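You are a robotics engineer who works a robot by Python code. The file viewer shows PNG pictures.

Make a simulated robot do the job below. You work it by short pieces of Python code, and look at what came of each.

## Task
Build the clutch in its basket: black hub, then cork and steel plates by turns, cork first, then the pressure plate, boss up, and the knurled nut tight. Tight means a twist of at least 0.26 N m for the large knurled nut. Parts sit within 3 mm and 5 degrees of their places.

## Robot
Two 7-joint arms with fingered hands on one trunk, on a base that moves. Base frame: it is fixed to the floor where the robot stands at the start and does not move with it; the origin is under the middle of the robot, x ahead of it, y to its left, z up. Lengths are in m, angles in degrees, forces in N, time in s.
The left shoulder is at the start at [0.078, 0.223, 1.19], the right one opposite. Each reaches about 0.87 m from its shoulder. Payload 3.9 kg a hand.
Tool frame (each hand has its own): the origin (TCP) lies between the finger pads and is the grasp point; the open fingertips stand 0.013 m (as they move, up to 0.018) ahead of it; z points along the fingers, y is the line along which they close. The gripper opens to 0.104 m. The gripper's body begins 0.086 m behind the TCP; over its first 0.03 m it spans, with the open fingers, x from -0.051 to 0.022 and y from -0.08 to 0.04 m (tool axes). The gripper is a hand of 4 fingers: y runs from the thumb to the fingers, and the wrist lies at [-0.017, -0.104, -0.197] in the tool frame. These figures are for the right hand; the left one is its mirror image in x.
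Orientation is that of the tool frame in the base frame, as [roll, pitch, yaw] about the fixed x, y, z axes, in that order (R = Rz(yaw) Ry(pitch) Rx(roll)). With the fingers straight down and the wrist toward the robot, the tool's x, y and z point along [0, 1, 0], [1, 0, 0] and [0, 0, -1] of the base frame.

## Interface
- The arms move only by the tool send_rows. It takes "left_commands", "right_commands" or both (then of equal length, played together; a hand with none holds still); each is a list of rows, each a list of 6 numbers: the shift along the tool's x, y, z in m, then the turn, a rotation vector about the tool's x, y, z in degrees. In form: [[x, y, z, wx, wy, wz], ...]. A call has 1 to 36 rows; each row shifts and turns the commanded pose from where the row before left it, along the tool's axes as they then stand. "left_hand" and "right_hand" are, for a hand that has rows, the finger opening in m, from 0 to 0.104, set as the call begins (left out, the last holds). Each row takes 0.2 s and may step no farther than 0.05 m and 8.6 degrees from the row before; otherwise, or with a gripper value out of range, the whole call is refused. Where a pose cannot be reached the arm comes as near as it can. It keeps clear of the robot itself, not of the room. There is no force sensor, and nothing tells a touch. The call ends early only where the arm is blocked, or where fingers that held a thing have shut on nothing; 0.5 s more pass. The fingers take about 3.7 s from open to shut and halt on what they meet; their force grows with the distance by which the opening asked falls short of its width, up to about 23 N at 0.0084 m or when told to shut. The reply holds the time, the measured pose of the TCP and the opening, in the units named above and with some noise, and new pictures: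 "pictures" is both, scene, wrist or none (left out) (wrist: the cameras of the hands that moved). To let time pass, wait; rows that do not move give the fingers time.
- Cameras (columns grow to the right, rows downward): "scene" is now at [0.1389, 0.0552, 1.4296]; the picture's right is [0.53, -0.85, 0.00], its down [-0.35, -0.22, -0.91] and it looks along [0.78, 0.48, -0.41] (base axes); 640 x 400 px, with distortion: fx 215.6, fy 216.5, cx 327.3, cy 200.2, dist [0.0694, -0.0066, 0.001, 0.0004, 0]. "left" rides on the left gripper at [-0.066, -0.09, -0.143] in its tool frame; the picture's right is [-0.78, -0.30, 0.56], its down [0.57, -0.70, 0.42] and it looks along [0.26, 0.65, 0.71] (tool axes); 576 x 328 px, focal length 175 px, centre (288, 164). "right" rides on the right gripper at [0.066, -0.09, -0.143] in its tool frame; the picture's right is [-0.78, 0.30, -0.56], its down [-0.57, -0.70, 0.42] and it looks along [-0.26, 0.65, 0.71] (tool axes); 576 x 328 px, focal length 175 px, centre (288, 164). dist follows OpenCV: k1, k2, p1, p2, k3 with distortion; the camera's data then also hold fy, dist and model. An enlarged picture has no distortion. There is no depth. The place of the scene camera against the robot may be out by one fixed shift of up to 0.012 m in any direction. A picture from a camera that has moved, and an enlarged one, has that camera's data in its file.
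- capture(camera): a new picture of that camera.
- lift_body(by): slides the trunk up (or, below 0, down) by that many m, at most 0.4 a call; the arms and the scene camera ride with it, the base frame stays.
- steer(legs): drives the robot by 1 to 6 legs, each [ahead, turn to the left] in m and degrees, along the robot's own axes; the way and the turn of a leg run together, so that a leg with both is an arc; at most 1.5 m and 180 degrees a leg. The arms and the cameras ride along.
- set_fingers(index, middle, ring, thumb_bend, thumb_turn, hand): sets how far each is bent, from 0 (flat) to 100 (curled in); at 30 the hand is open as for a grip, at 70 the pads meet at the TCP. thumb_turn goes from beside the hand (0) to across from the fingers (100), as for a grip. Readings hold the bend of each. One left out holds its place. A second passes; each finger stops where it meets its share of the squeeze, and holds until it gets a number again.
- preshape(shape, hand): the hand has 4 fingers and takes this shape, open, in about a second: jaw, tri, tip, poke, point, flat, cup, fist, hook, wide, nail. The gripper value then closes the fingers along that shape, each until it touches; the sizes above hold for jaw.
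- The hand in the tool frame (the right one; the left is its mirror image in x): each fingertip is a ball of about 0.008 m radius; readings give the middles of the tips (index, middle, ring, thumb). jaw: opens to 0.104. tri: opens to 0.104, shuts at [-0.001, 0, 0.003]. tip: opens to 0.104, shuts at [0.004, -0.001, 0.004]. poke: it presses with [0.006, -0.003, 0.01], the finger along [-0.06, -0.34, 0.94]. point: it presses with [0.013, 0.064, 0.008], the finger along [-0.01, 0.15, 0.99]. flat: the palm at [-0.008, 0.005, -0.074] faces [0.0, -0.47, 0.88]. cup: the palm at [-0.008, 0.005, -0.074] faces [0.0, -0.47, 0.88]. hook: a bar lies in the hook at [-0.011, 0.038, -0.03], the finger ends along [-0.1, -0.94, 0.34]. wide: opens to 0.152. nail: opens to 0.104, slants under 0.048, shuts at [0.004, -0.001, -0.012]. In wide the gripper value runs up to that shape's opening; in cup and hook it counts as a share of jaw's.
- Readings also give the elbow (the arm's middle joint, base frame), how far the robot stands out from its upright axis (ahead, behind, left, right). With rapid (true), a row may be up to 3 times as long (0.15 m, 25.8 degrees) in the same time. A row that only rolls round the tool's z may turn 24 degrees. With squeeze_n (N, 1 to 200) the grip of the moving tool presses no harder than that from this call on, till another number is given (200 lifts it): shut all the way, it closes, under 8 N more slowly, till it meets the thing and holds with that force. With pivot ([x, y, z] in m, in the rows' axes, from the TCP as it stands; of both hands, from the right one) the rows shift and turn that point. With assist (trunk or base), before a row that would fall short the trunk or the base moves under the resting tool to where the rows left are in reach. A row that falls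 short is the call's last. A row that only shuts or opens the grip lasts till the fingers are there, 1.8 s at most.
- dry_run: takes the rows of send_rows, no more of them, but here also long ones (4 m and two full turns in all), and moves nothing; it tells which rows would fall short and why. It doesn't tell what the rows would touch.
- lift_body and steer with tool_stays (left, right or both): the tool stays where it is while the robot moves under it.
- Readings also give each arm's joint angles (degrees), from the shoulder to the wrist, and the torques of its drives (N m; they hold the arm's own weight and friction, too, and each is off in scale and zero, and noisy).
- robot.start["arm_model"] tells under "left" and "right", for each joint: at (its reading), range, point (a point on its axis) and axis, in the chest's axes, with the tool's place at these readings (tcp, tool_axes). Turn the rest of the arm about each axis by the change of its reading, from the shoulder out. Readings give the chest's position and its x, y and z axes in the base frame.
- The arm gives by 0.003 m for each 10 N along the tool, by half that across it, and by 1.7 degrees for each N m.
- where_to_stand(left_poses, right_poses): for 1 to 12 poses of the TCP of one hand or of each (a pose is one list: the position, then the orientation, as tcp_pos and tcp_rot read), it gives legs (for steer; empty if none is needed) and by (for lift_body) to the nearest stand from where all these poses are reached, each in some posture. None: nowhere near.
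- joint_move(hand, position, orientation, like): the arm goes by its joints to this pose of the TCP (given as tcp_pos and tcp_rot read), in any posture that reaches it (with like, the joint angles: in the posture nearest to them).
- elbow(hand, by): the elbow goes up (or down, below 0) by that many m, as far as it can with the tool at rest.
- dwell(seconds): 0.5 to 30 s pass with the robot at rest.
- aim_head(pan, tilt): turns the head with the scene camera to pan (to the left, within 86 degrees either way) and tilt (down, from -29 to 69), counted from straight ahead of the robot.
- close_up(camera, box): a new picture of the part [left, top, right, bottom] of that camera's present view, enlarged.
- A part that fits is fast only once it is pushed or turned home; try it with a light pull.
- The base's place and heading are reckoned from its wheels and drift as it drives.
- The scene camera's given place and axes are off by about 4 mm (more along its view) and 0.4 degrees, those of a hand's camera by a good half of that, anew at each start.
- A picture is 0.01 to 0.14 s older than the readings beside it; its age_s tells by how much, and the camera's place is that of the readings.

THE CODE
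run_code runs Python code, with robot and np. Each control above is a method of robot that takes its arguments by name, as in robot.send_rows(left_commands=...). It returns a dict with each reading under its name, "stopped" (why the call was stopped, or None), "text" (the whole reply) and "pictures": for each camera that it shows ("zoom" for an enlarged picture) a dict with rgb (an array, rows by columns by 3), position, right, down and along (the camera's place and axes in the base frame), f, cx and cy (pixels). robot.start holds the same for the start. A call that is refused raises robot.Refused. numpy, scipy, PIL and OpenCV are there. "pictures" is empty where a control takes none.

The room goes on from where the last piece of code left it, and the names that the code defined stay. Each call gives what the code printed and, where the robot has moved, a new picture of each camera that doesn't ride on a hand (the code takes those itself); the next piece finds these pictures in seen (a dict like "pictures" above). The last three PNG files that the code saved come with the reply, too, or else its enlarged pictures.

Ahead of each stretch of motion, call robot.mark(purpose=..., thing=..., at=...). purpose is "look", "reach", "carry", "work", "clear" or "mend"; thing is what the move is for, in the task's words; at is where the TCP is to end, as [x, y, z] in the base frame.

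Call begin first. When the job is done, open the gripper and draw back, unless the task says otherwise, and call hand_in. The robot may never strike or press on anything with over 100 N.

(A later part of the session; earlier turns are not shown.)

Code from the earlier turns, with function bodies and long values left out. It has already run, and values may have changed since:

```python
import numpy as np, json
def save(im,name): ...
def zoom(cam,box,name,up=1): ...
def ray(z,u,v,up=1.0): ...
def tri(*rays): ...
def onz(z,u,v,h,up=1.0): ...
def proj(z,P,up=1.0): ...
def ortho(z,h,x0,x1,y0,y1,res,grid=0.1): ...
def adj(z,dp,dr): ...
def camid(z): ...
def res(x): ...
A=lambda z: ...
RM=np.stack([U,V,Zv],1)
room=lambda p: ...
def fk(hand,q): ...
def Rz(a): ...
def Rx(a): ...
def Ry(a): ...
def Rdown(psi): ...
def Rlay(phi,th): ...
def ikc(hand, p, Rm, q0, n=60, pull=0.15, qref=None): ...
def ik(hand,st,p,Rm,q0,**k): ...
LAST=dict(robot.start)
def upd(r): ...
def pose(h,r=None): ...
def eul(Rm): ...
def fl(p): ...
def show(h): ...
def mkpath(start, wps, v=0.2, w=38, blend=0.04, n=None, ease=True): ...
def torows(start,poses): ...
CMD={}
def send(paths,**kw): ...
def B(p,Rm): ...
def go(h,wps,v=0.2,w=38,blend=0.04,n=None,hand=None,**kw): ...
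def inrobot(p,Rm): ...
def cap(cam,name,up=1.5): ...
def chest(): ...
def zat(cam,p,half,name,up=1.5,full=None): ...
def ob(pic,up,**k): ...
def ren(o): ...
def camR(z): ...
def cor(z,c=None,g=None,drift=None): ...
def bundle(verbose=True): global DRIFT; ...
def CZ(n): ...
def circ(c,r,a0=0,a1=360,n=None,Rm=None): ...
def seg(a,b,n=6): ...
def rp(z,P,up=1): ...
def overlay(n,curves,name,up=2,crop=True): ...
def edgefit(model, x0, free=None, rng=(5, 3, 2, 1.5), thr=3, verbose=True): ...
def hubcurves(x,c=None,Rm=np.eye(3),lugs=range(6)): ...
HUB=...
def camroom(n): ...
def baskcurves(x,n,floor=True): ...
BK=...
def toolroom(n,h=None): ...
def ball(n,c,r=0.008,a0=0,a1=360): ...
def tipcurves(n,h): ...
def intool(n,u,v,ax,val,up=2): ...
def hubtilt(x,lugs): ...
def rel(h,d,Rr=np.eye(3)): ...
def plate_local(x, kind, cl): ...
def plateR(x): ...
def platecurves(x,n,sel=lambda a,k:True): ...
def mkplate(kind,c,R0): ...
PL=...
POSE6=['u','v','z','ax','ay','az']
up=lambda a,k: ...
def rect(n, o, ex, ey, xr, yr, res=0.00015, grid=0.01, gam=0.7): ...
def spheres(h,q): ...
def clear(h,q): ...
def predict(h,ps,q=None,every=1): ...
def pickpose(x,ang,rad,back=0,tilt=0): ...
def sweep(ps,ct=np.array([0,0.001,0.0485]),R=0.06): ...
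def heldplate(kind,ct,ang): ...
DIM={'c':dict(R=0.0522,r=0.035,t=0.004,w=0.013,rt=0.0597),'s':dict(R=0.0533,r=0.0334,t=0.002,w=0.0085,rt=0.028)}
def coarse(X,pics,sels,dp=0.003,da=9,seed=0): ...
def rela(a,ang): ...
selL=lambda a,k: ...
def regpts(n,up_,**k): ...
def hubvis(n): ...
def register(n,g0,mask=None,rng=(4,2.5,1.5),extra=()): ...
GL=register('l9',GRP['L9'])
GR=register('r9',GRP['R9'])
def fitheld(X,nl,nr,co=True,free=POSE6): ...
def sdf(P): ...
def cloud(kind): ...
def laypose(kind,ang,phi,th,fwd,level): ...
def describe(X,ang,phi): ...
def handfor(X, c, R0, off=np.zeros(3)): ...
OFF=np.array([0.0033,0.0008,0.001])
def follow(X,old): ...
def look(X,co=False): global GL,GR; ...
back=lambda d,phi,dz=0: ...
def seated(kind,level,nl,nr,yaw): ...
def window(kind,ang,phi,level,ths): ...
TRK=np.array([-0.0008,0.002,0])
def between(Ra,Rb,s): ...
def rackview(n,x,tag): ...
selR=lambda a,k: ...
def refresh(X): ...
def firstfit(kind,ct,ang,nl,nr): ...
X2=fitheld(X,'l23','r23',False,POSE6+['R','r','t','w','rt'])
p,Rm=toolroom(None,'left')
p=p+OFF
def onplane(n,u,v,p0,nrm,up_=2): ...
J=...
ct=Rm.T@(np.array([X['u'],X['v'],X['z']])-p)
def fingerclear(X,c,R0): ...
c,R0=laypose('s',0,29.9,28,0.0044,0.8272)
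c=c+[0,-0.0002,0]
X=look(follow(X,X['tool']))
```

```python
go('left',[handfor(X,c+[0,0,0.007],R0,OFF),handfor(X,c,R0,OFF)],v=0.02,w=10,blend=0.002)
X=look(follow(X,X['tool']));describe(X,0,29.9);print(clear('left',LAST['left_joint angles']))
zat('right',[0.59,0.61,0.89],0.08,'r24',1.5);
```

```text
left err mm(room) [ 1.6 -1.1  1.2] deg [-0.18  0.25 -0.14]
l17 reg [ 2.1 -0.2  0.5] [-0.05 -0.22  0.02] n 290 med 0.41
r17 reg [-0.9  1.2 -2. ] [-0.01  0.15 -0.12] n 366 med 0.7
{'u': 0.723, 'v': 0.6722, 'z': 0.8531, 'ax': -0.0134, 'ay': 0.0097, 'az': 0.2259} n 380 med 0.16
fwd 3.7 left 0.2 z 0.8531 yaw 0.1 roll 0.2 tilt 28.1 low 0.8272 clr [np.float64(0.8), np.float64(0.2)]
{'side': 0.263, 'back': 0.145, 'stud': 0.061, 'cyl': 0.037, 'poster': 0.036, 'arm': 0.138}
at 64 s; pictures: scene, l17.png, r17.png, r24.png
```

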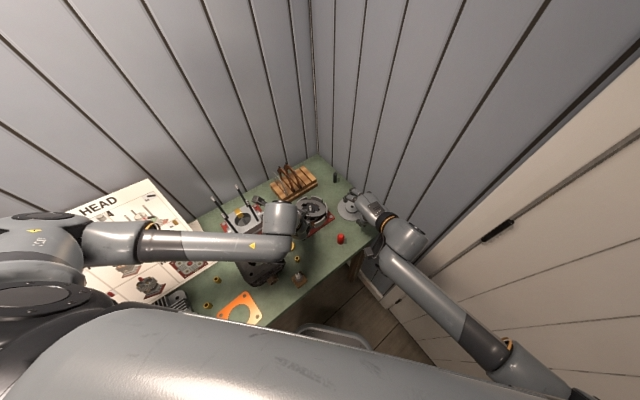

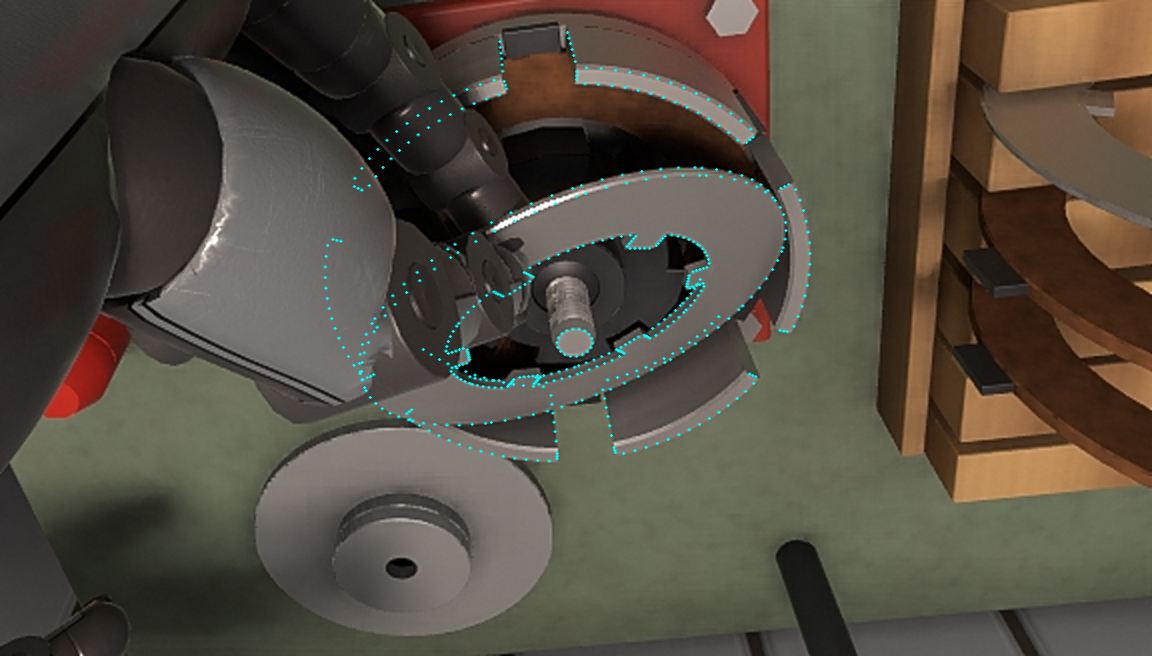

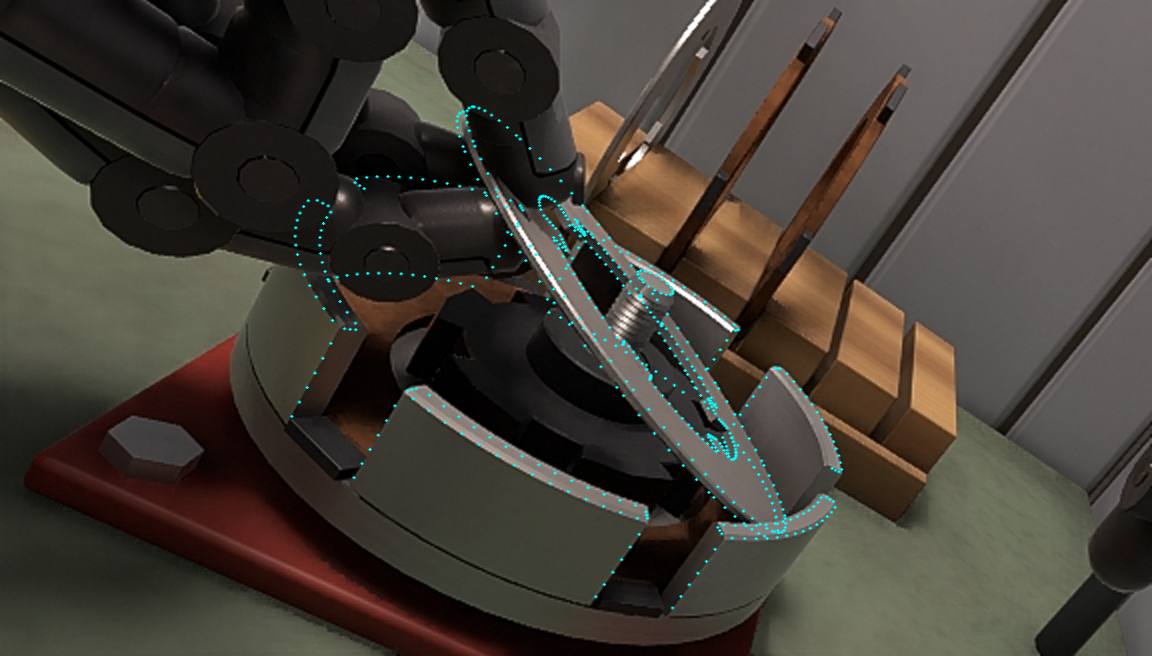

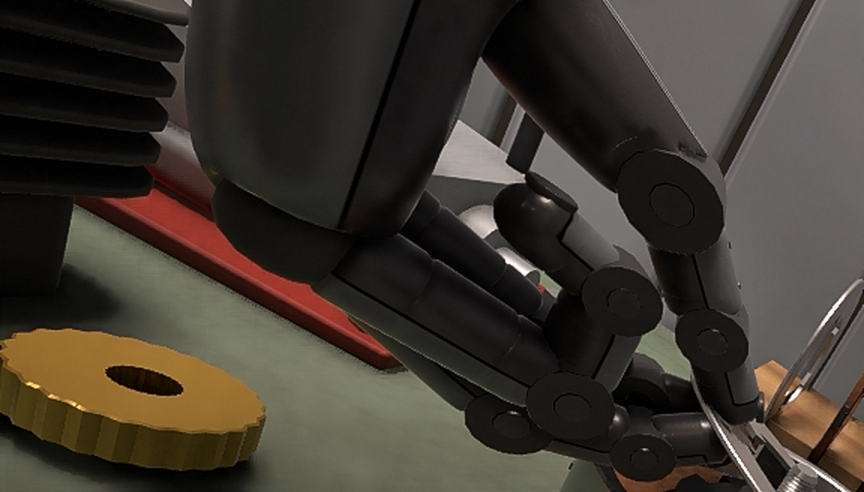

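```python
robot.mark(purpose='clear',thing='steel plate',at=fl(back(0.026,29.9)[0]))
upd(robot.set_fingers(index=70,middle=70,thumb_bend=61,hand='left'));print(LAST['left_fingertips'])
X=look(X);describe(X,0,29.9)
go('left',[back(0.018,29.9),back(0.026,29.9,0.003)],v=0.04,blend=0.004)
show('left')
zat('right',[0.72,0.665,0.845],0.07,'r25',2);zat('left',[0.72,0.67,0.84],0.075,'l25',2)
register('l25',GL);register('r25',GR);Y=seated('s',0.827,'l25','r25',29.9)
```

```text
[[-0.0062, 0.0067, 0.0034], [0.0108, 0.0057, 0.0037], [0.0301, -0.0046, -0.0637], [0.0038, -0.0195, 0.0014]]
l18 reg [ 2.  -0.1  0.8] [-0.09 -0.18 -0.  ] n 293 med 0.35
r18 reg [-0.3  1.7 -2.1] [-0.03  0.13  0.06] n 368 med 0.63
{'u': 0.7233, 'v': 0.6722, 'z': 0.8537, 'ax': -1.1894, 'ay': 1.4313, 'az': 0.2737} n 358 med 0.25
fwd 4.0 left 0.0 z 0.8537 yaw 0.1 roll -0.1 tilt 30.0 low 0.8264 clr [np.float64(0.9), np.float64(0.1)]
left err mm(room) [ 0.3 -2.4  1.3] deg [-0.18  0.25 -0.14]
left t 67.3 room [0.6602 0.637  0.8784] base [0.8883 0.2293 0.8784] [-118.2, -0.3, -89.7] gap 0.0141 
  q [24.5, 64.5, -75.6, 131.1, 13.2, -64.3, -104.5] elbow [0.256 0.697 1.159] tq [5.45, 4.24, 7.31, 6.49, -1.5, 0.26, -0.02]
l25 reg [ 3.1  1.7 -0.4] [-0.03 -0.22  0.05] n 322 med 0.53
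r25 reg [-0.4  1.8 -2. ] [-0.06  0.07  0.04] n 370 med 0.57
{'u': 0.7201, 'v': 0.6702, 'z': 0.8283, 'ax': 0.9384, 'ay': 0.6519, 'az': 1.5581} n 147 med 0.8
at 67 s; pictures: scene, r18.png, l25.png, r25.png
```

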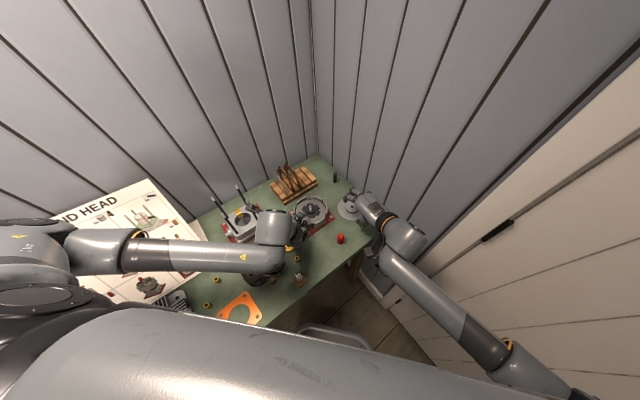

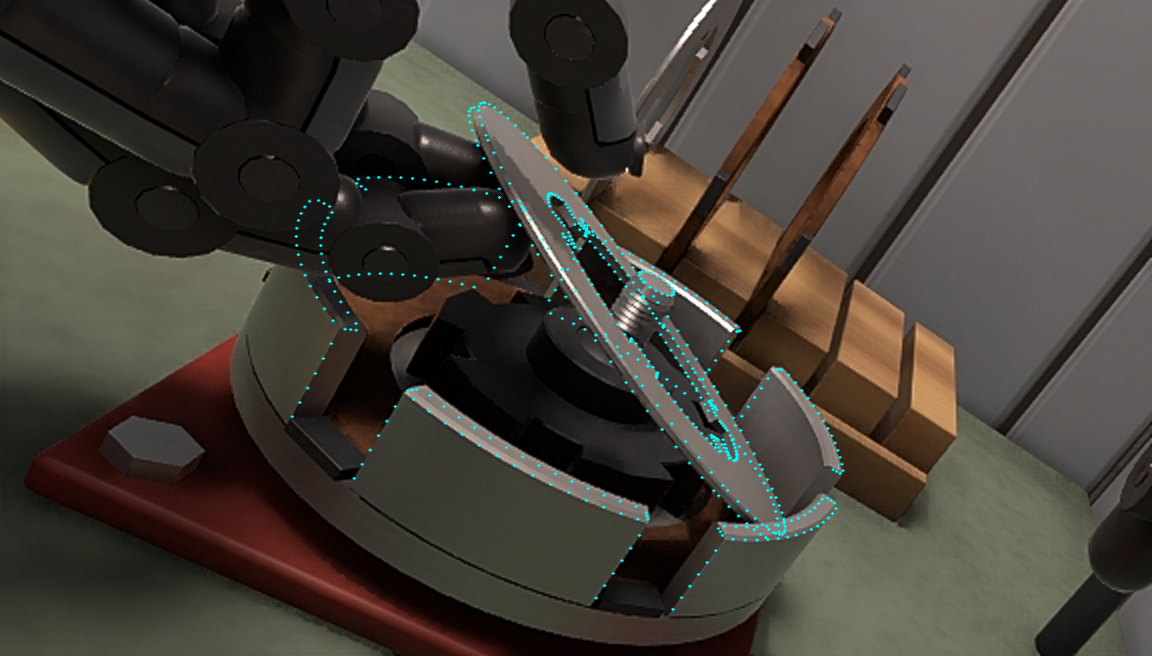

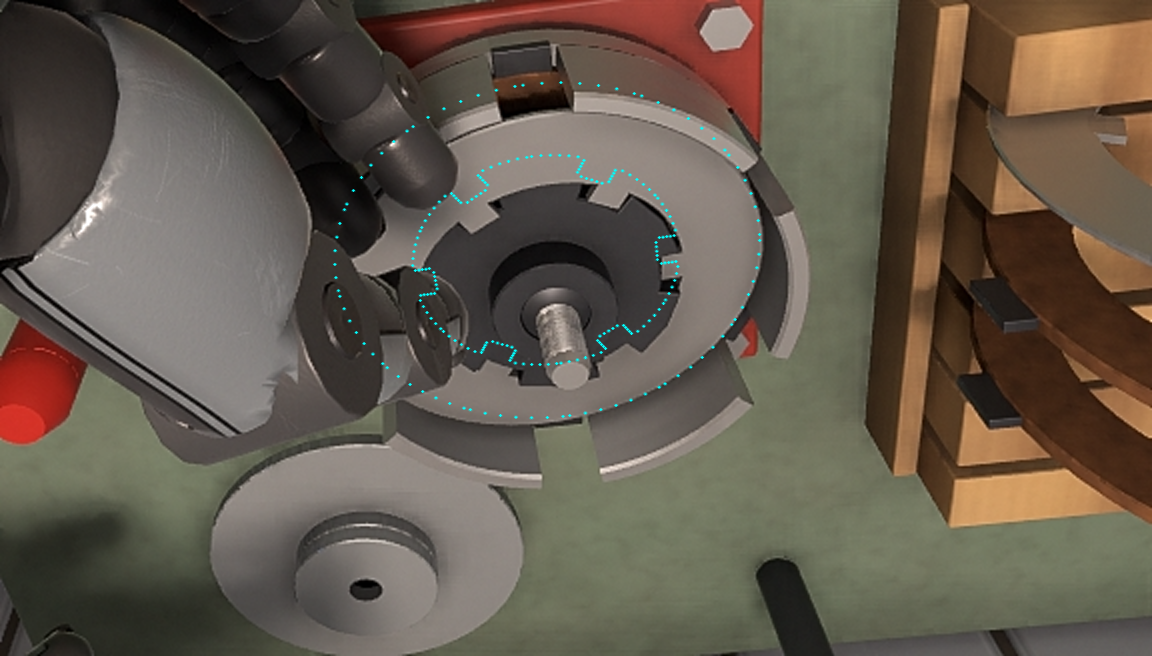

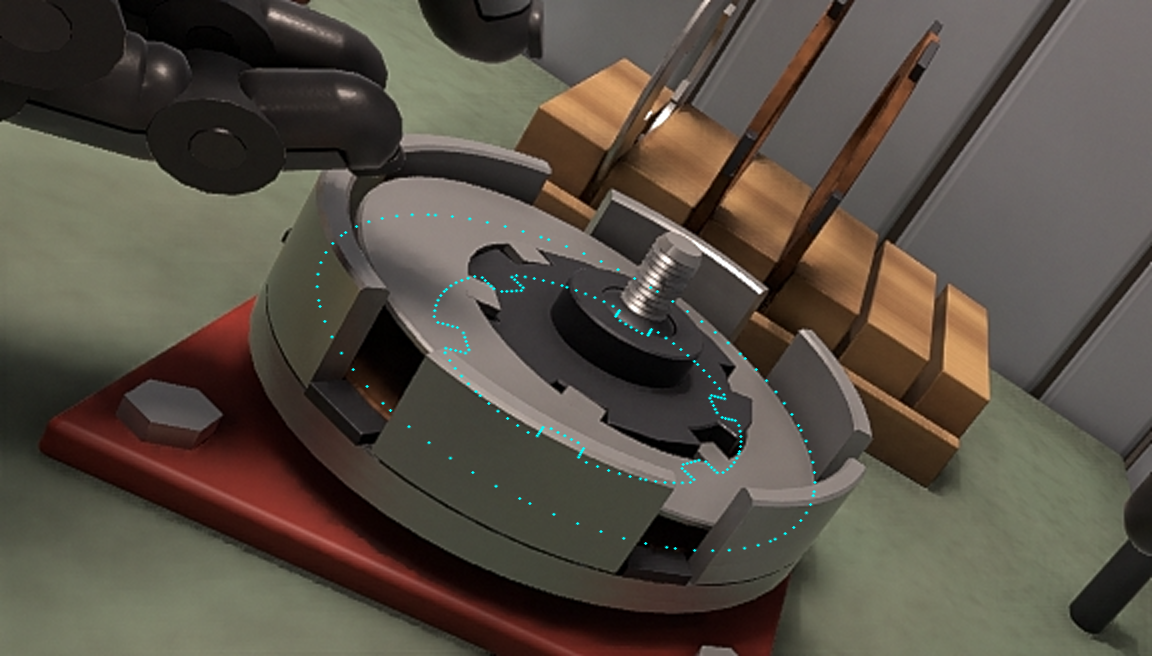

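```python
def freefit(kind,ang,phi,level,th,nl,nr,fwd=0.0005):
    c,R0=laypose(kind,ang,phi,th,fwd,level);Y=mkplate(kind,c,R0);sel=lambda a,k:k in('i','t','o')
    Y=refresh(coarse(Y,[nl,nr],[sel,lambda a,k:k in('i','t')],dp=0.004,da=4))
    Y=refresh(edgefit(lambda x:[(n,c) for n in(nl,nr) for c in platecurves(x,n,sel)],Y,free=POSE6,rng=(2,1.5,1.5),thr=5))
    for n in(nl,nr): overlay(n,platecurves(Y,n,sel),n)
    describe(Y,ang,phi);P=cloud(kind)@plateR(Y).T+[Y['u'],Y['v'],Y['z']]
    for s in sdf(P):
        d=P[:,:2]-[BK['u'],BK['v']];a=np.degrees(np.arctan2(d[:,1],d[:,0]))%360
        print([(k,round(1000*float(s[(a>=k)&(a<k+15)].min()),1)) for k in range(0,360,15)])
    return Y
Y=freefit('s',0,29.9,0.827,8,'l25','r25')
zat('right',[0.715,0.665,0.84],0.036,'r26',2)['grp']='r25';zat('left',[0.718,0.668,0.84],0.042,'l26',2)['grp']='l25'
for n in('r26','l26'):
    im=overlay(n,hubcurves(HUB),n);save(255*(im/255.)**0.65,n+'.png')
```

```text
coarse [-0.0001  0.0006  0.0007 -0.2792  0.0244 -0.5433] -246.5
{'u': 0.7206, 'v': 0.6702, 'z': 0.8357, 'ax': -0.1432, 'ay': 0.1451, 'az': 0.1646} n 366 med 0.25
fwd 0.7 left -0.4 z 0.8357 yaw -0.4 roll -0.3 tilt 8.4 low 0.8270 clr [np.float64(1.0), np.float64(-0.0)]
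[(0, 1.2), (15, 1.3), (30, 1.4), (45, 1.5), (60, 1.7), (75, 1.7), (90, 1.8), (105, 1.9), (120, 2.2), (135, 2.3), (150, 2.5), (165, 2.7), (180, 2.8), (195, 2.8), (210, 2.7), (225, 2.6), (240, 2.1), (255, 1.8), (270, 1.5), (285, 1.4), (300, 1.1), (315, 1.0), (330, 1.0), (345, 1.1)]
[(0, 1.2), (15, 0.9), (30, 1.0), (45, 0.9), (60, 0.8), (75, 0.5), (90, 0.6), (105, 0.5), (120, 0.3), (135, 0.2), (150, 0.1), (165, -0.0), (180, 0.4), (195, 0.3), (210, 0.3), (225, 0.6), (240, 0.5), (255, 0.6), (270, 0.6), (285, 1.0), (300, 1.3), (315, 1.4), (330, 1.4), (345, 1.3)]
at 67 s; pictures: r25.png, r26.png, l26.png
```

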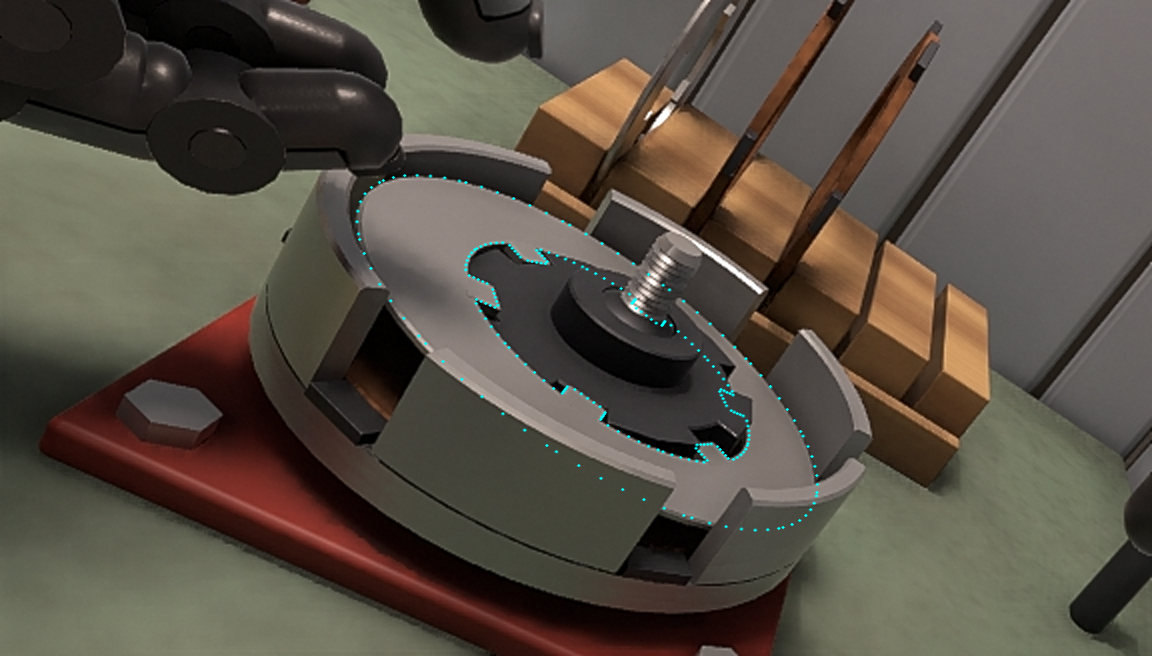

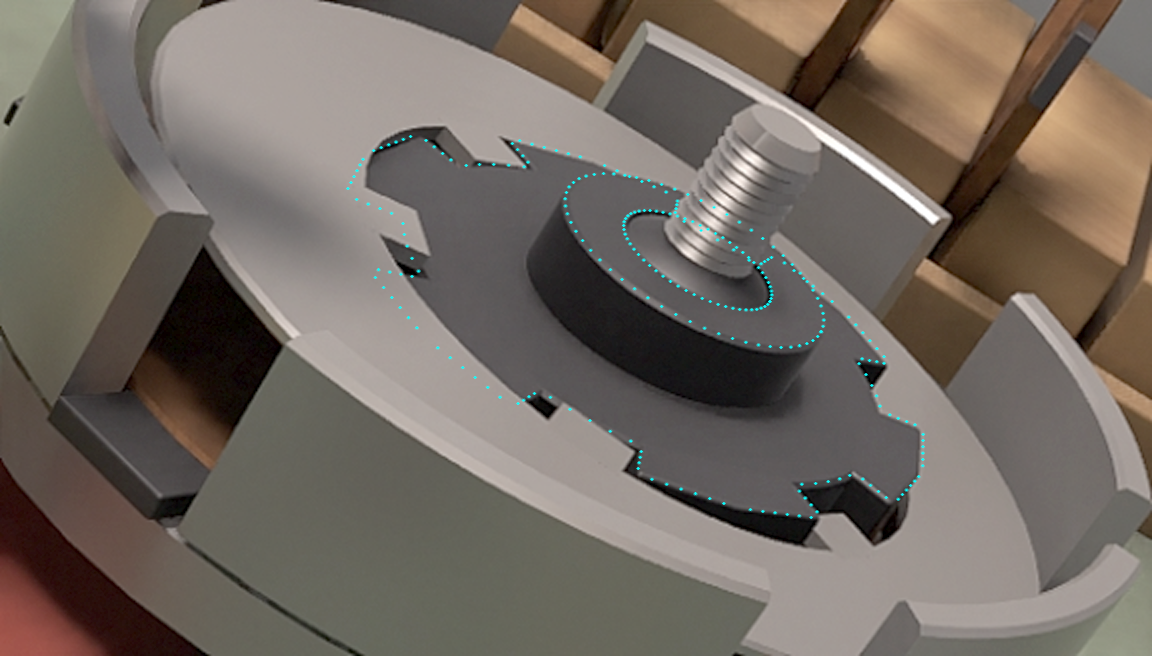

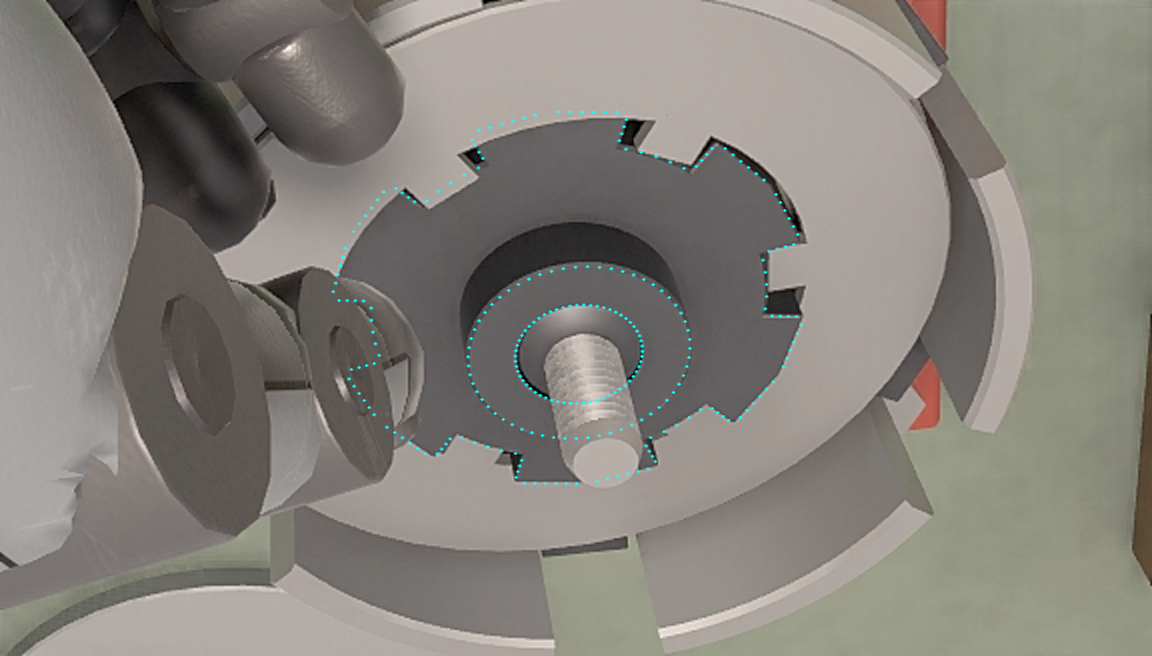

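```python
cB=np.array([BK['u'],BK['v'],0]);Rn=Rlay(29.9,40)
tp=cB+Rz(185)@[0.039,0,0]+[0,0,0.842+0.0083]
robot.mark(purpose='mend',thing='steel plate',at=fl(RM@(tp-Rn@[0.002,-0.026,0.002])))
upd(robot.set_fingers(index=96,middle=96,thumb_bend=56,hand='left'));print(LAST['left_fingertips'],LAST['left_bend'])
th=np.array(LAST['left_fingertips'][3])
def tocmd(p,Rm,h='left'):
    pm,Rmm=toolroom(None,h);return B(np.array(p)+(room(CMD[h][0])-pm),Rm)
pT=tp-Rn@th-np.array([0.003,0.001,0.001])
go('left',[tocmd(pT+[0,0,0.022],Rn),tocmd(pT+[0,0,0.006],Rn)],v=0.05,w=20,blend=0.008);show('left')
zat('right',[0.70,0.665,0.85],0.06,'r27',2);zat('left',[0.71,0.67,0.84],0.07,'l27',2)
register('l27',GL);register('r27',GR)
def tipcurves2(n):
    p,Rm=toolroom(None,'left');return [ball(n,p+OFF+Rm@t) for t in np.array(LAST['left_fingertips'])[3:]]
for n in('l27','r27'): overlay(n,platecurves(Y,n,lambda a,k:k in('i','t','o'))+tipcurves2(n),n)
```

```text
[[-0.0066, -0.0085, -0.0072], [0.0106, -0.0174, -0.0167], [0.0301, -0.0046, -0.0637], [0.0042, -0.0272, 0.0015]] [77.0, 82.0, 100.0, 60.0, 100.0]
left err mm(room) [ 1.9 -1.4  0.2] deg [-0.19  0.12 -0.2 ]
left t 70.5 room [0.659  0.6599 0.8356] base [0.8985 0.2498 0.8356] [-130.2, -0.1, -89.8] gap 0.0168 
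  q [30.6, 61.9, -75.6, 123.3, 32.4, -65.1, -113.2] elbow [0.281 0.707 1.162] tq [6.09, 5.03, 8.05, 5.74, -1.32, 0.24, 0.02]
l27 reg [ 3.7  0.4 -0.7] [-0.03 -0.25  0.04] n 356 med 0.58
r27 reg [-0.6  1.8 -1.7] [-0.12  0.04  0.05] n 357 med 0.54
at 70 s; pictures: scene, l27.png, r27.png
```

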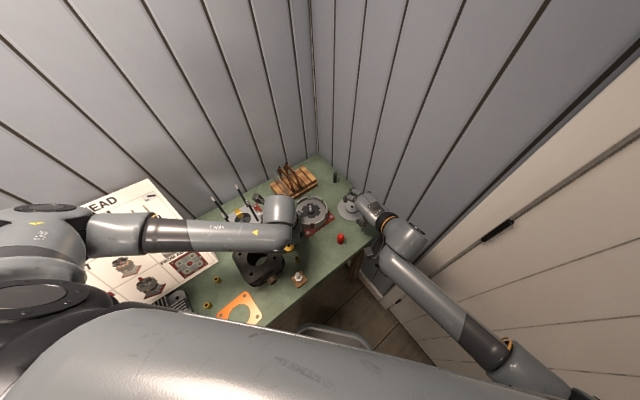

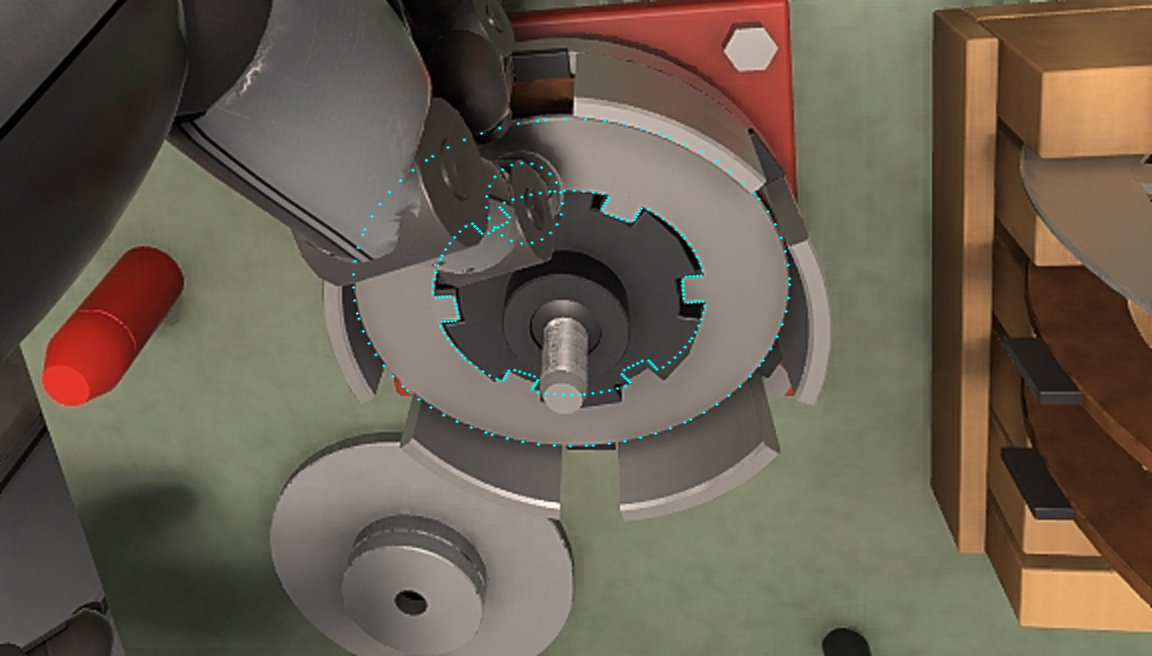

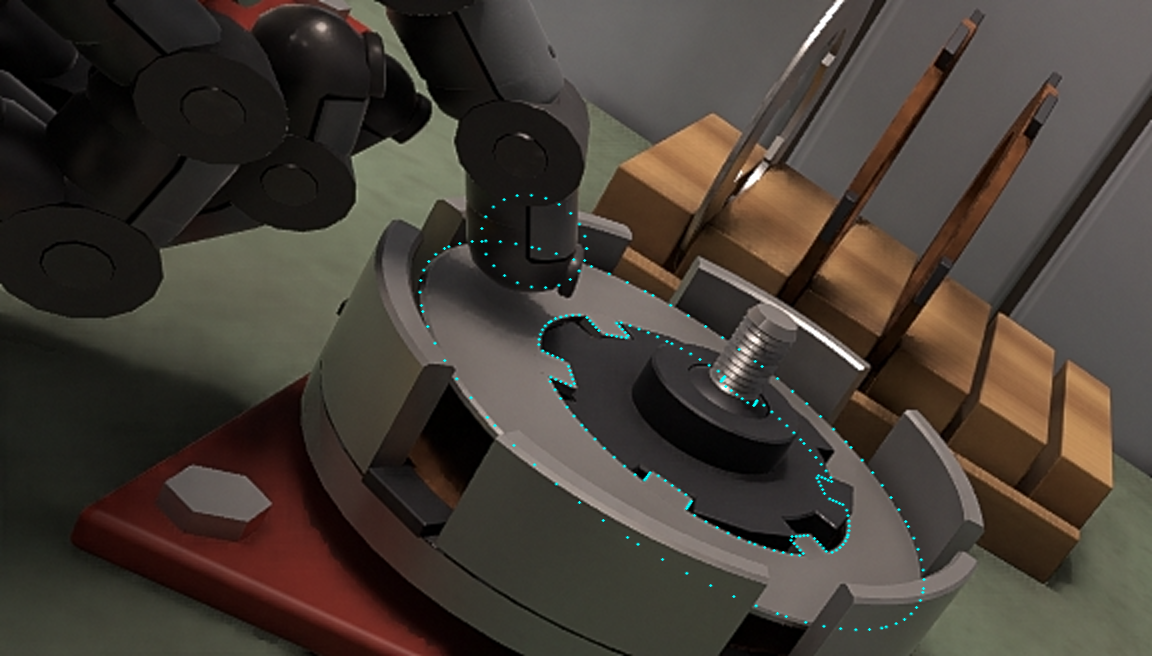

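```python
go('left',[rel('left',[0.0005,0,-0.0062]),rel('left',[-0.003,-0.0004,-0.008])],v=0.012,blend=0.001);show('left')
zat('right',[0.71,0.665,0.845],0.06,'r28',2);zat('left',[0.715,0.67,0.84],0.07,'l28',2);
```

```text
left err mm(room) [ 2.  -0.2  0.9] deg [-0.14  0.04 -0.  ]
left t 72.4 room [0.6561 0.6607 0.8283] base [0.8964 0.2519 0.8283] [-130.1, -0.1, -89.6] gap 0.0339 
  q [30.0, 61.7, -76.1, 122.4, 31.6, -64.1, -113.2] elbow [0.279 0.704 1.16 ] tq [6.11, 5.39, 7.91, 5.72, -1.32, 0.22, 0.0]
at 72 s; pictures: scene, r28.png, l28.png
```

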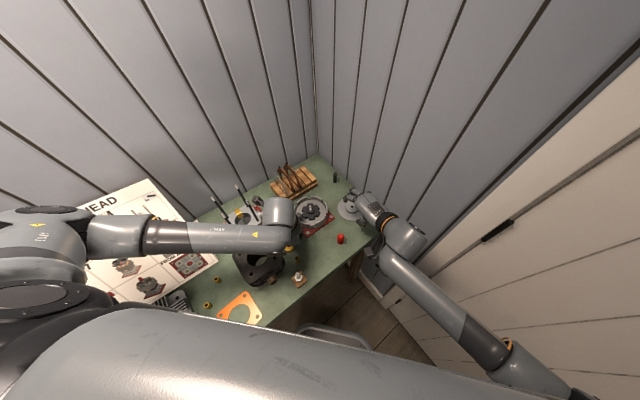

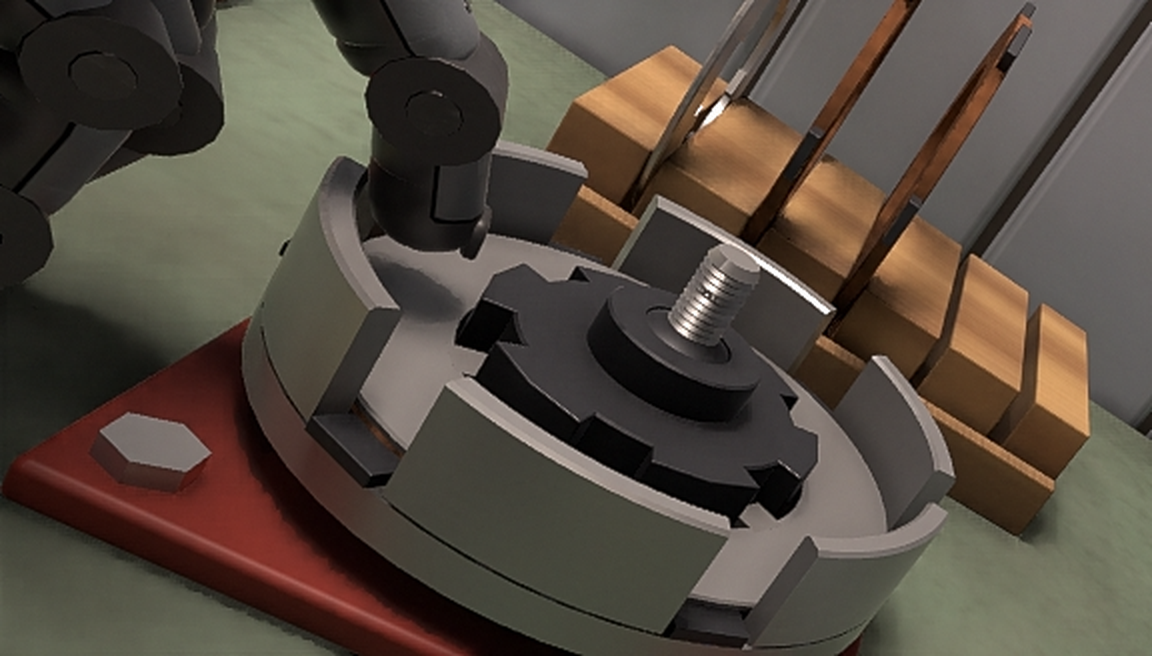

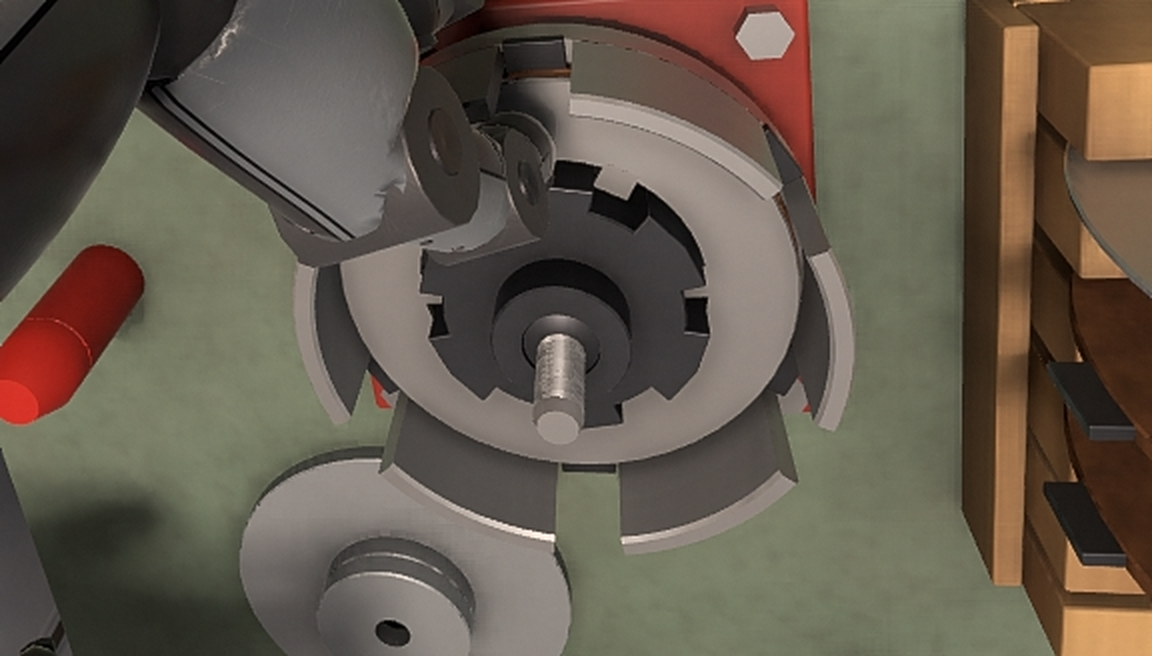

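```python
register('l28',GL);register('r28',GR);Y=seated('s',0.827,'l28','r28',29.9)
PIN=np.array([0.0003,0.0015,0.0035])
PL['C2'].update(DIM['c']);PL['C2'].update(z=0.8638,v=0.8188,ax=1.0)
pk=pickpose(PL['C2'],30,0.046);pre=pickpose(PL['C2'],30,0.046,0.025);print(pk[0],pre[0])
p,Rm=room(CMD['left'][0]),RM.T@CMD['left'][1]
ps=mkpath(CMD['left'],[B(p+[0,0,0.07],between(Rm,pk[1],0.05)),B([0.715,0.73,0.94],between(Rm,pk[1],0.85)),B(pre[0]+TRK,pre[1])],v=0.15,w=40,blend=0.035)
predict('left',ps,every=5);t=robot.dry_run(left_commands=torows(CMD['left'],ps))['text'];print(len(ps),t[:60])
if t.startswith('every'):
    robot.mark(purpose='reach',thing='cork plate',at=fl(RM@pk[0]))
    send({'left':ps},left_hand=0.012);show('left');print(LAST['left_fingertips'])
    x=rackview('C2',PL['C2'],'29')
```

```text
l28 reg [3.2 0.5 0.4] [-0.04 -0.28  0.06] n 387 med 0.49
r28 reg [-0.9  2.1 -0.7] [-0.34 -0.06  0.04] n 402 med 0.48
{'u': 0.7205, 'v': 0.6693, 'z': 0.8281, 'ax': -0.0872, 'ay': 0.1337, 'az': 0.0409} n 229 med 0.44
[0.7445 0.7931 0.9061] [0.7442 0.7802 0.9275]
0 [  30.   63.  -75.  124.   32.  -64. -112.] 0.0 elbow [0.28 0.71 1.16] {'side': 0.276, 'back': 0.14, 'stud': 0.027, 'cyl': 0.01, 'poster': 0.038, 'arm': 0.153}
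5 [ 27.  68. -64. 132.  38. -63. -93.] 0.0 elbow [0.26 0.71 1.18] {'side': 0.263, 'back': 0.137, 'stud': 0.061, 'cyl': 0.062, 'poster': 0.052, 'arm': 0.143}
10 [ 19.  63. -52. 129.  33. -57. -62.] 0.0 elbow [0.24 0.69 1.16] {'side': 0.222, 'back': 0.155, 'stud': 0.065, 'cyl': 0.107, 'poster': 0.043, 'arm': 0.118}
15 [ 11.  52. -41. 124.  20. -58. -31.] 0.0 elbow [0.25 0.66 1.1 ] {'side': 0.184, 'back': 0.19, 'stud': 0.091, 'cyl': 0.122, 'poster': 0.052, 'arm': 0.116}
20 [ 12.  37. -32. 110.  10. -59.  -7.] 0.0 elbow [0.3  0.62 1.06] {'side': 0.143, 'back': 0.14, 'stud': 0.082, 'cyl': 0.112, 'poster': 0.086, 'arm': 0.162}
21 [ 12.  35. -32. 108.   9. -58.  -6.] 0.0 elbow [0.3  0.62 1.06] {'side': 0.139, 'back': 0.132, 'stud': 0.079, 'cyl': 0.109, 'poster': 0.087, 'arm': 0.16}
22 every row is in reach
left fingertips at the last pose, as n
left err mm(room) [ 2.2 -1.   0.2] deg [-0.2   0.15  0.16]
left t 77.2 room [0.7456 0.7812 0.9277] base [1.0336 0.3128 0.9277] [179.7, -30.8, 60.4] gap 0.0109 
  q [12.1, 34.0, -30.8, 108.3, 9.0, -59.2, -6.8] elbow [0.304 0.612 1.051] tq [7.58, 3.35, 6.96, 8.15, -1.6, 0.83, 0.05]
[[-0.0074, 0.0143, 0.0041], [0.0114, 0.0142, 0.0036], [0.0295, -0.0065, -0.054], [0.0005, -0.0158, 0.0031]]
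{'u': 0.7456, 'v': 0.8185, 'ax': 1.5996} n 104 med 0.68
at 77 s; pictures: scene, r28.png, l29.png, r29.png
```

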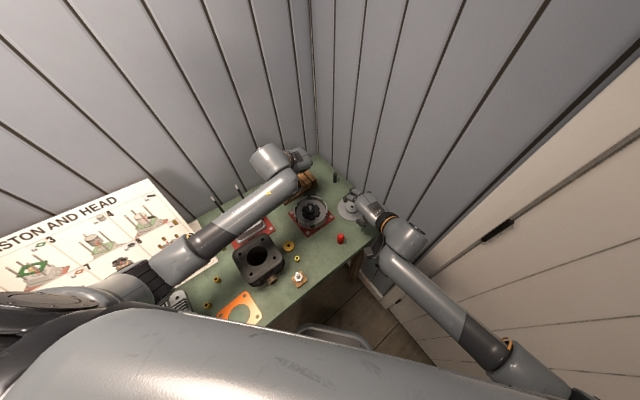

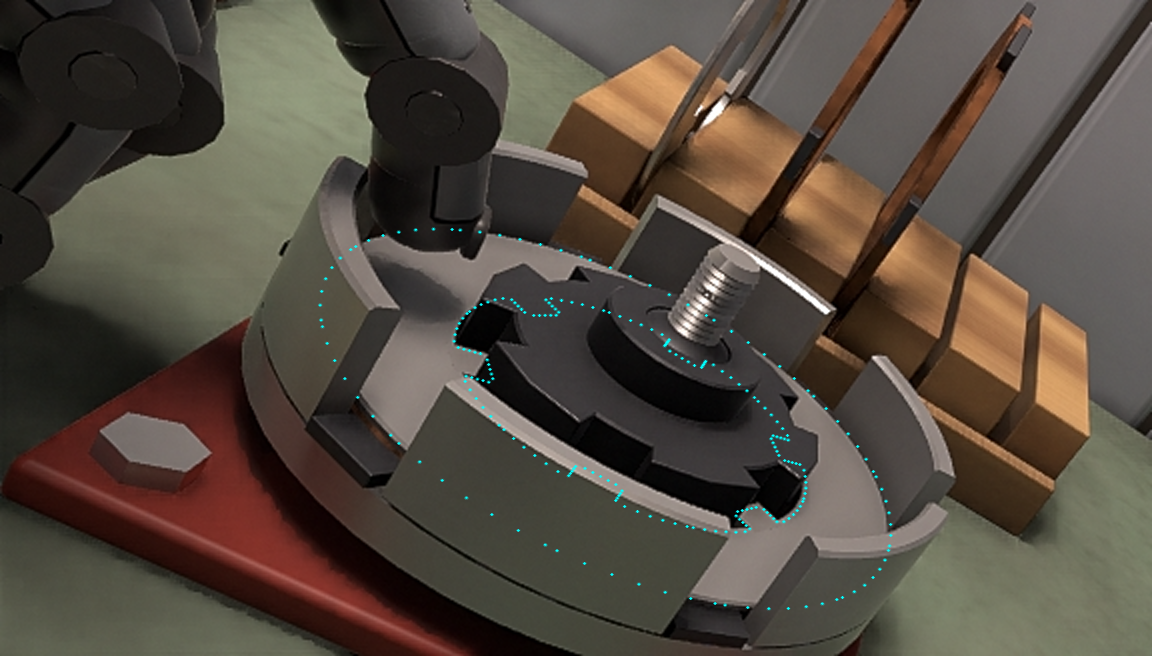

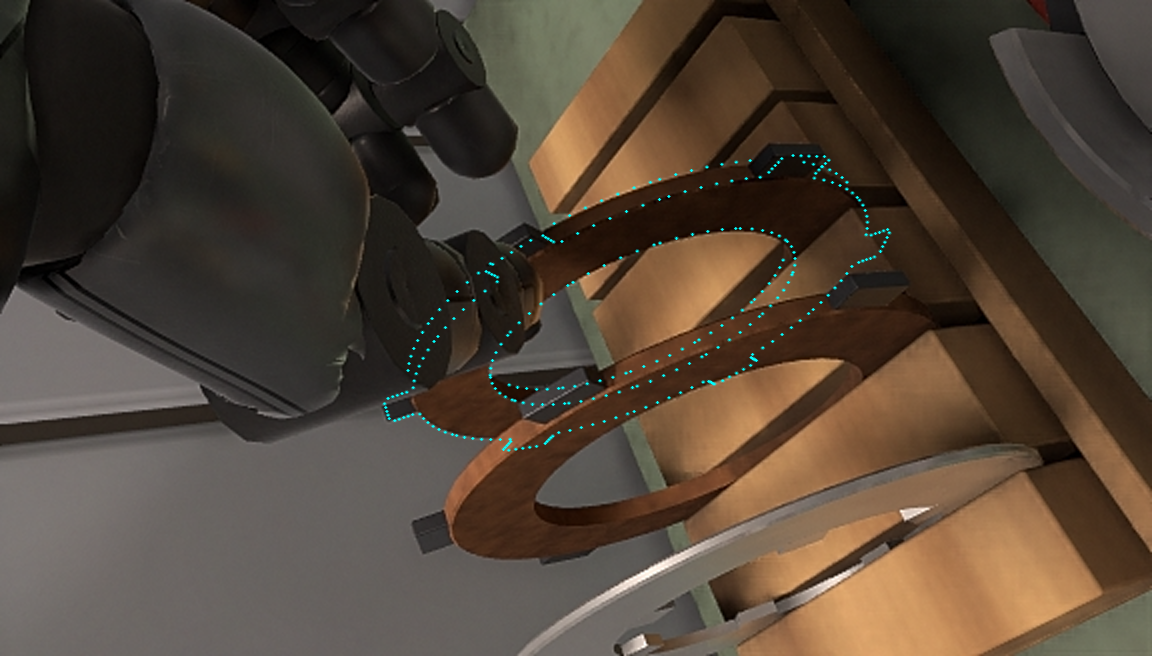

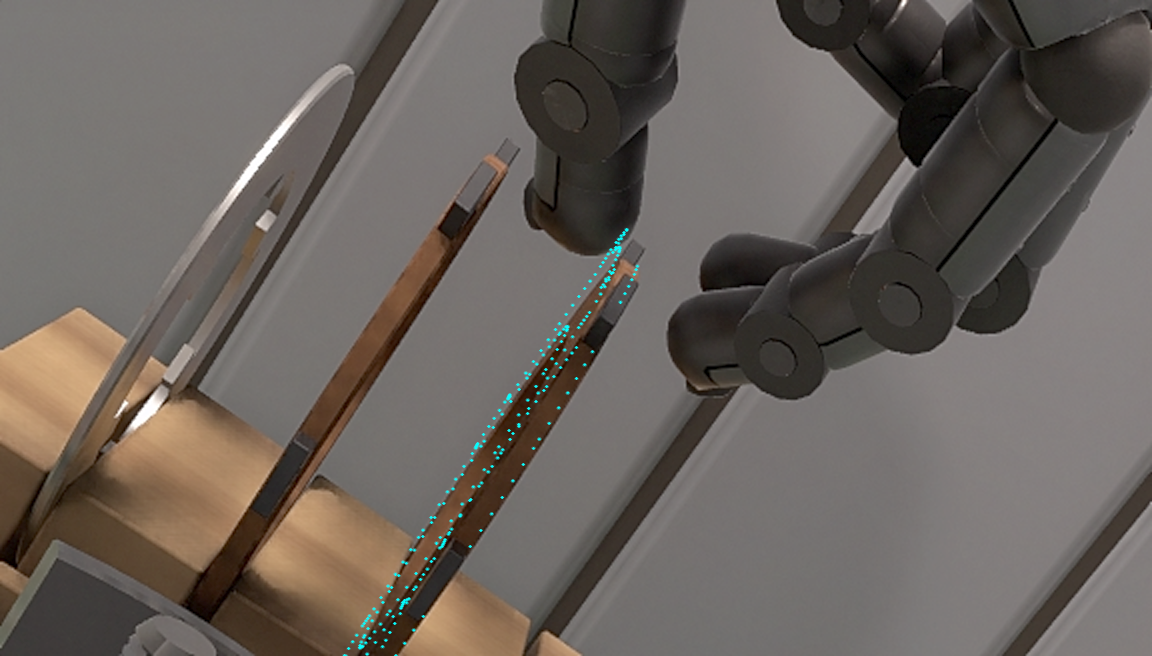

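```python
go('left',[rel('left',pk[0]-pre[0]+[0,-0.0005,0])],v=0.04)
go('left',[rel('left',[0,0,0])],n=1,hand=0.0,squeeze_n=22)
show('left');print(LAST['left_fingertips'])
zat('right',[0.746,0.81,0.90],0.06,'r30',1.5);zat('left',[0.746,0.815,0.885],0.065,'l30',1.5)
INRACK=['S1','C1']
p,Rm=room(CMD['left'][0]),RM.T@CMD['left'][1]
lay=(np.array([0.6955,0.6375,0.908]),Rlay(59.2,26))
ps2=mkpath(CMD['left'],[B(p+[-0.001,0,0.07],Rm),B(p+[0.003,-0.095,0.085],between(Rm,lay[1],0.15)),B(*lay)],v=0.11,w=40,blend=0.03);sweep(ps2);predict('left',ps2,every=5);
window('c',30,59.2,0.829,(28,26,24,20,17,14,11,8,4))
```

```text
left err mm(room) [ 1.4 -1.5  1.4] deg [-0.1  -0.02 -0.04]
left err mm(room) [ 1.1 -1.2  1.1] deg [-0.1   0.15  0.06]
left t 79.7 room [0.7448 0.7934 0.9072] base [1.0389 0.3238 0.9072] [179.7, -30.9, 60.3] gap 0.0 
  q [12.0, 33.8, -31.1, 104.2, 9.0, -55.1, -7.5] elbow [0.307 0.61  1.052] tq [7.51, 3.48, 7.39, 7.95, -1.49, 0.8, 0.05]
[[-0.0075, 0.007, 0.0042], [0.0108, 0.0076, 0.0038], [0.0295, -0.0065, -0.054], [0.0004, -0.0091, 0.0029]]
[(26, 811), (26, 826), (26, 848), (25, 865), (23, 876), (21, 881), (22, 886), (23, 889), (24, 890), (22, 888), (18, 884), (15, 881), (13, 879), (12, 877), (13, 875), (14, 874), (15, 872), (17, 870), (21, 868), (25, 864), (28, 861), (29, 859)]
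0 [ 12.  34. -31. 105.   9. -56.  -8.] 0.0 elbow [0.3  0.61 1.05] {'side': 0.139, 'back': 0.12, 'stud': 0.069, 'cyl': 0.102, 'poster': 0.087, 'arm': 0.16}
5 [ 15.  37. -32. 117.  13. -69. -10.] 0.0 elbow [0.31 0.63 1.07] {'side': 0.137, 'back': 0.164, 'stud': 0.09, 'cyl': 0.134, 'poster': 0.072, 'arm': 0.155}
10 [ 21.  42. -46. 124.  15. -78. -26.] 0.0 elbow [0.32 0.65 1.08] {'side': 0.142, 'back': 0.192, 'stud': 0.101, 'cyl': 0.145, 'poster': 0.052, 'arm': 0.081}
15 [ 28.  47. -61. 125.  19. -82. -51.] 0.0 elbow [0.32 0.68 1.11] {'side': 0.176, 'back': 0.165, 'stud': 0.103, 'cyl': 0.15, 'poster': 0.03, 'arm': 0.056}
20 [ 35.  48. -77. 125.  17. -88. -74.] 0.0 elbow [0.34 0.69 1.13] {'side': 0.217, 'back': 0.152, 'stud': 0.101, 'cyl': 0.092, 'poster': 0.024, 'arm': 0.083}
21 [ 36.  48. -78. 125.  17. -89. -75.] 0.0 elbow [0.34 0.69 1.13] {'side': 0.221, 'back': 0.152, 'stud': 0.101, 'cyl': 0.087, 'poster': 0.024, 'arm': 0.08}
28 best 15.8 clr 0.96 free [ 2.4 15.8] foot [-4.7  8.7]
26 best 15.8 clr 1.24 free [ 2.  15.8] foot [-4.2  9.6]
24 best 15.8 clr 1.37 free [ 1.6 15.8] foot [-3.8 10.4]
20 best 1.6 clr 0.68 free [ 0.8 15.8] foot [-3.1 11.9]
17 best 1.2 clr 0.69 free [0.4 2. ] foot [-2.5 -0.9]
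14 best 0.8 clr 0.73 free [0.  1.6] foot [-2.1 -0.5]
11 best 0.2 clr 0.48 free [-0.4  0.6] foot [-1.7 -0.7]
8 best 0.0 clr 0.59 free [-0.6  0.6] foot [-1.4 -0.2]
4 best 0.0 clr 0.86 free [-1.  1.] foot [-1.3  0.7]
at 80 s; pictures: scene, r30.png, l30.png
```

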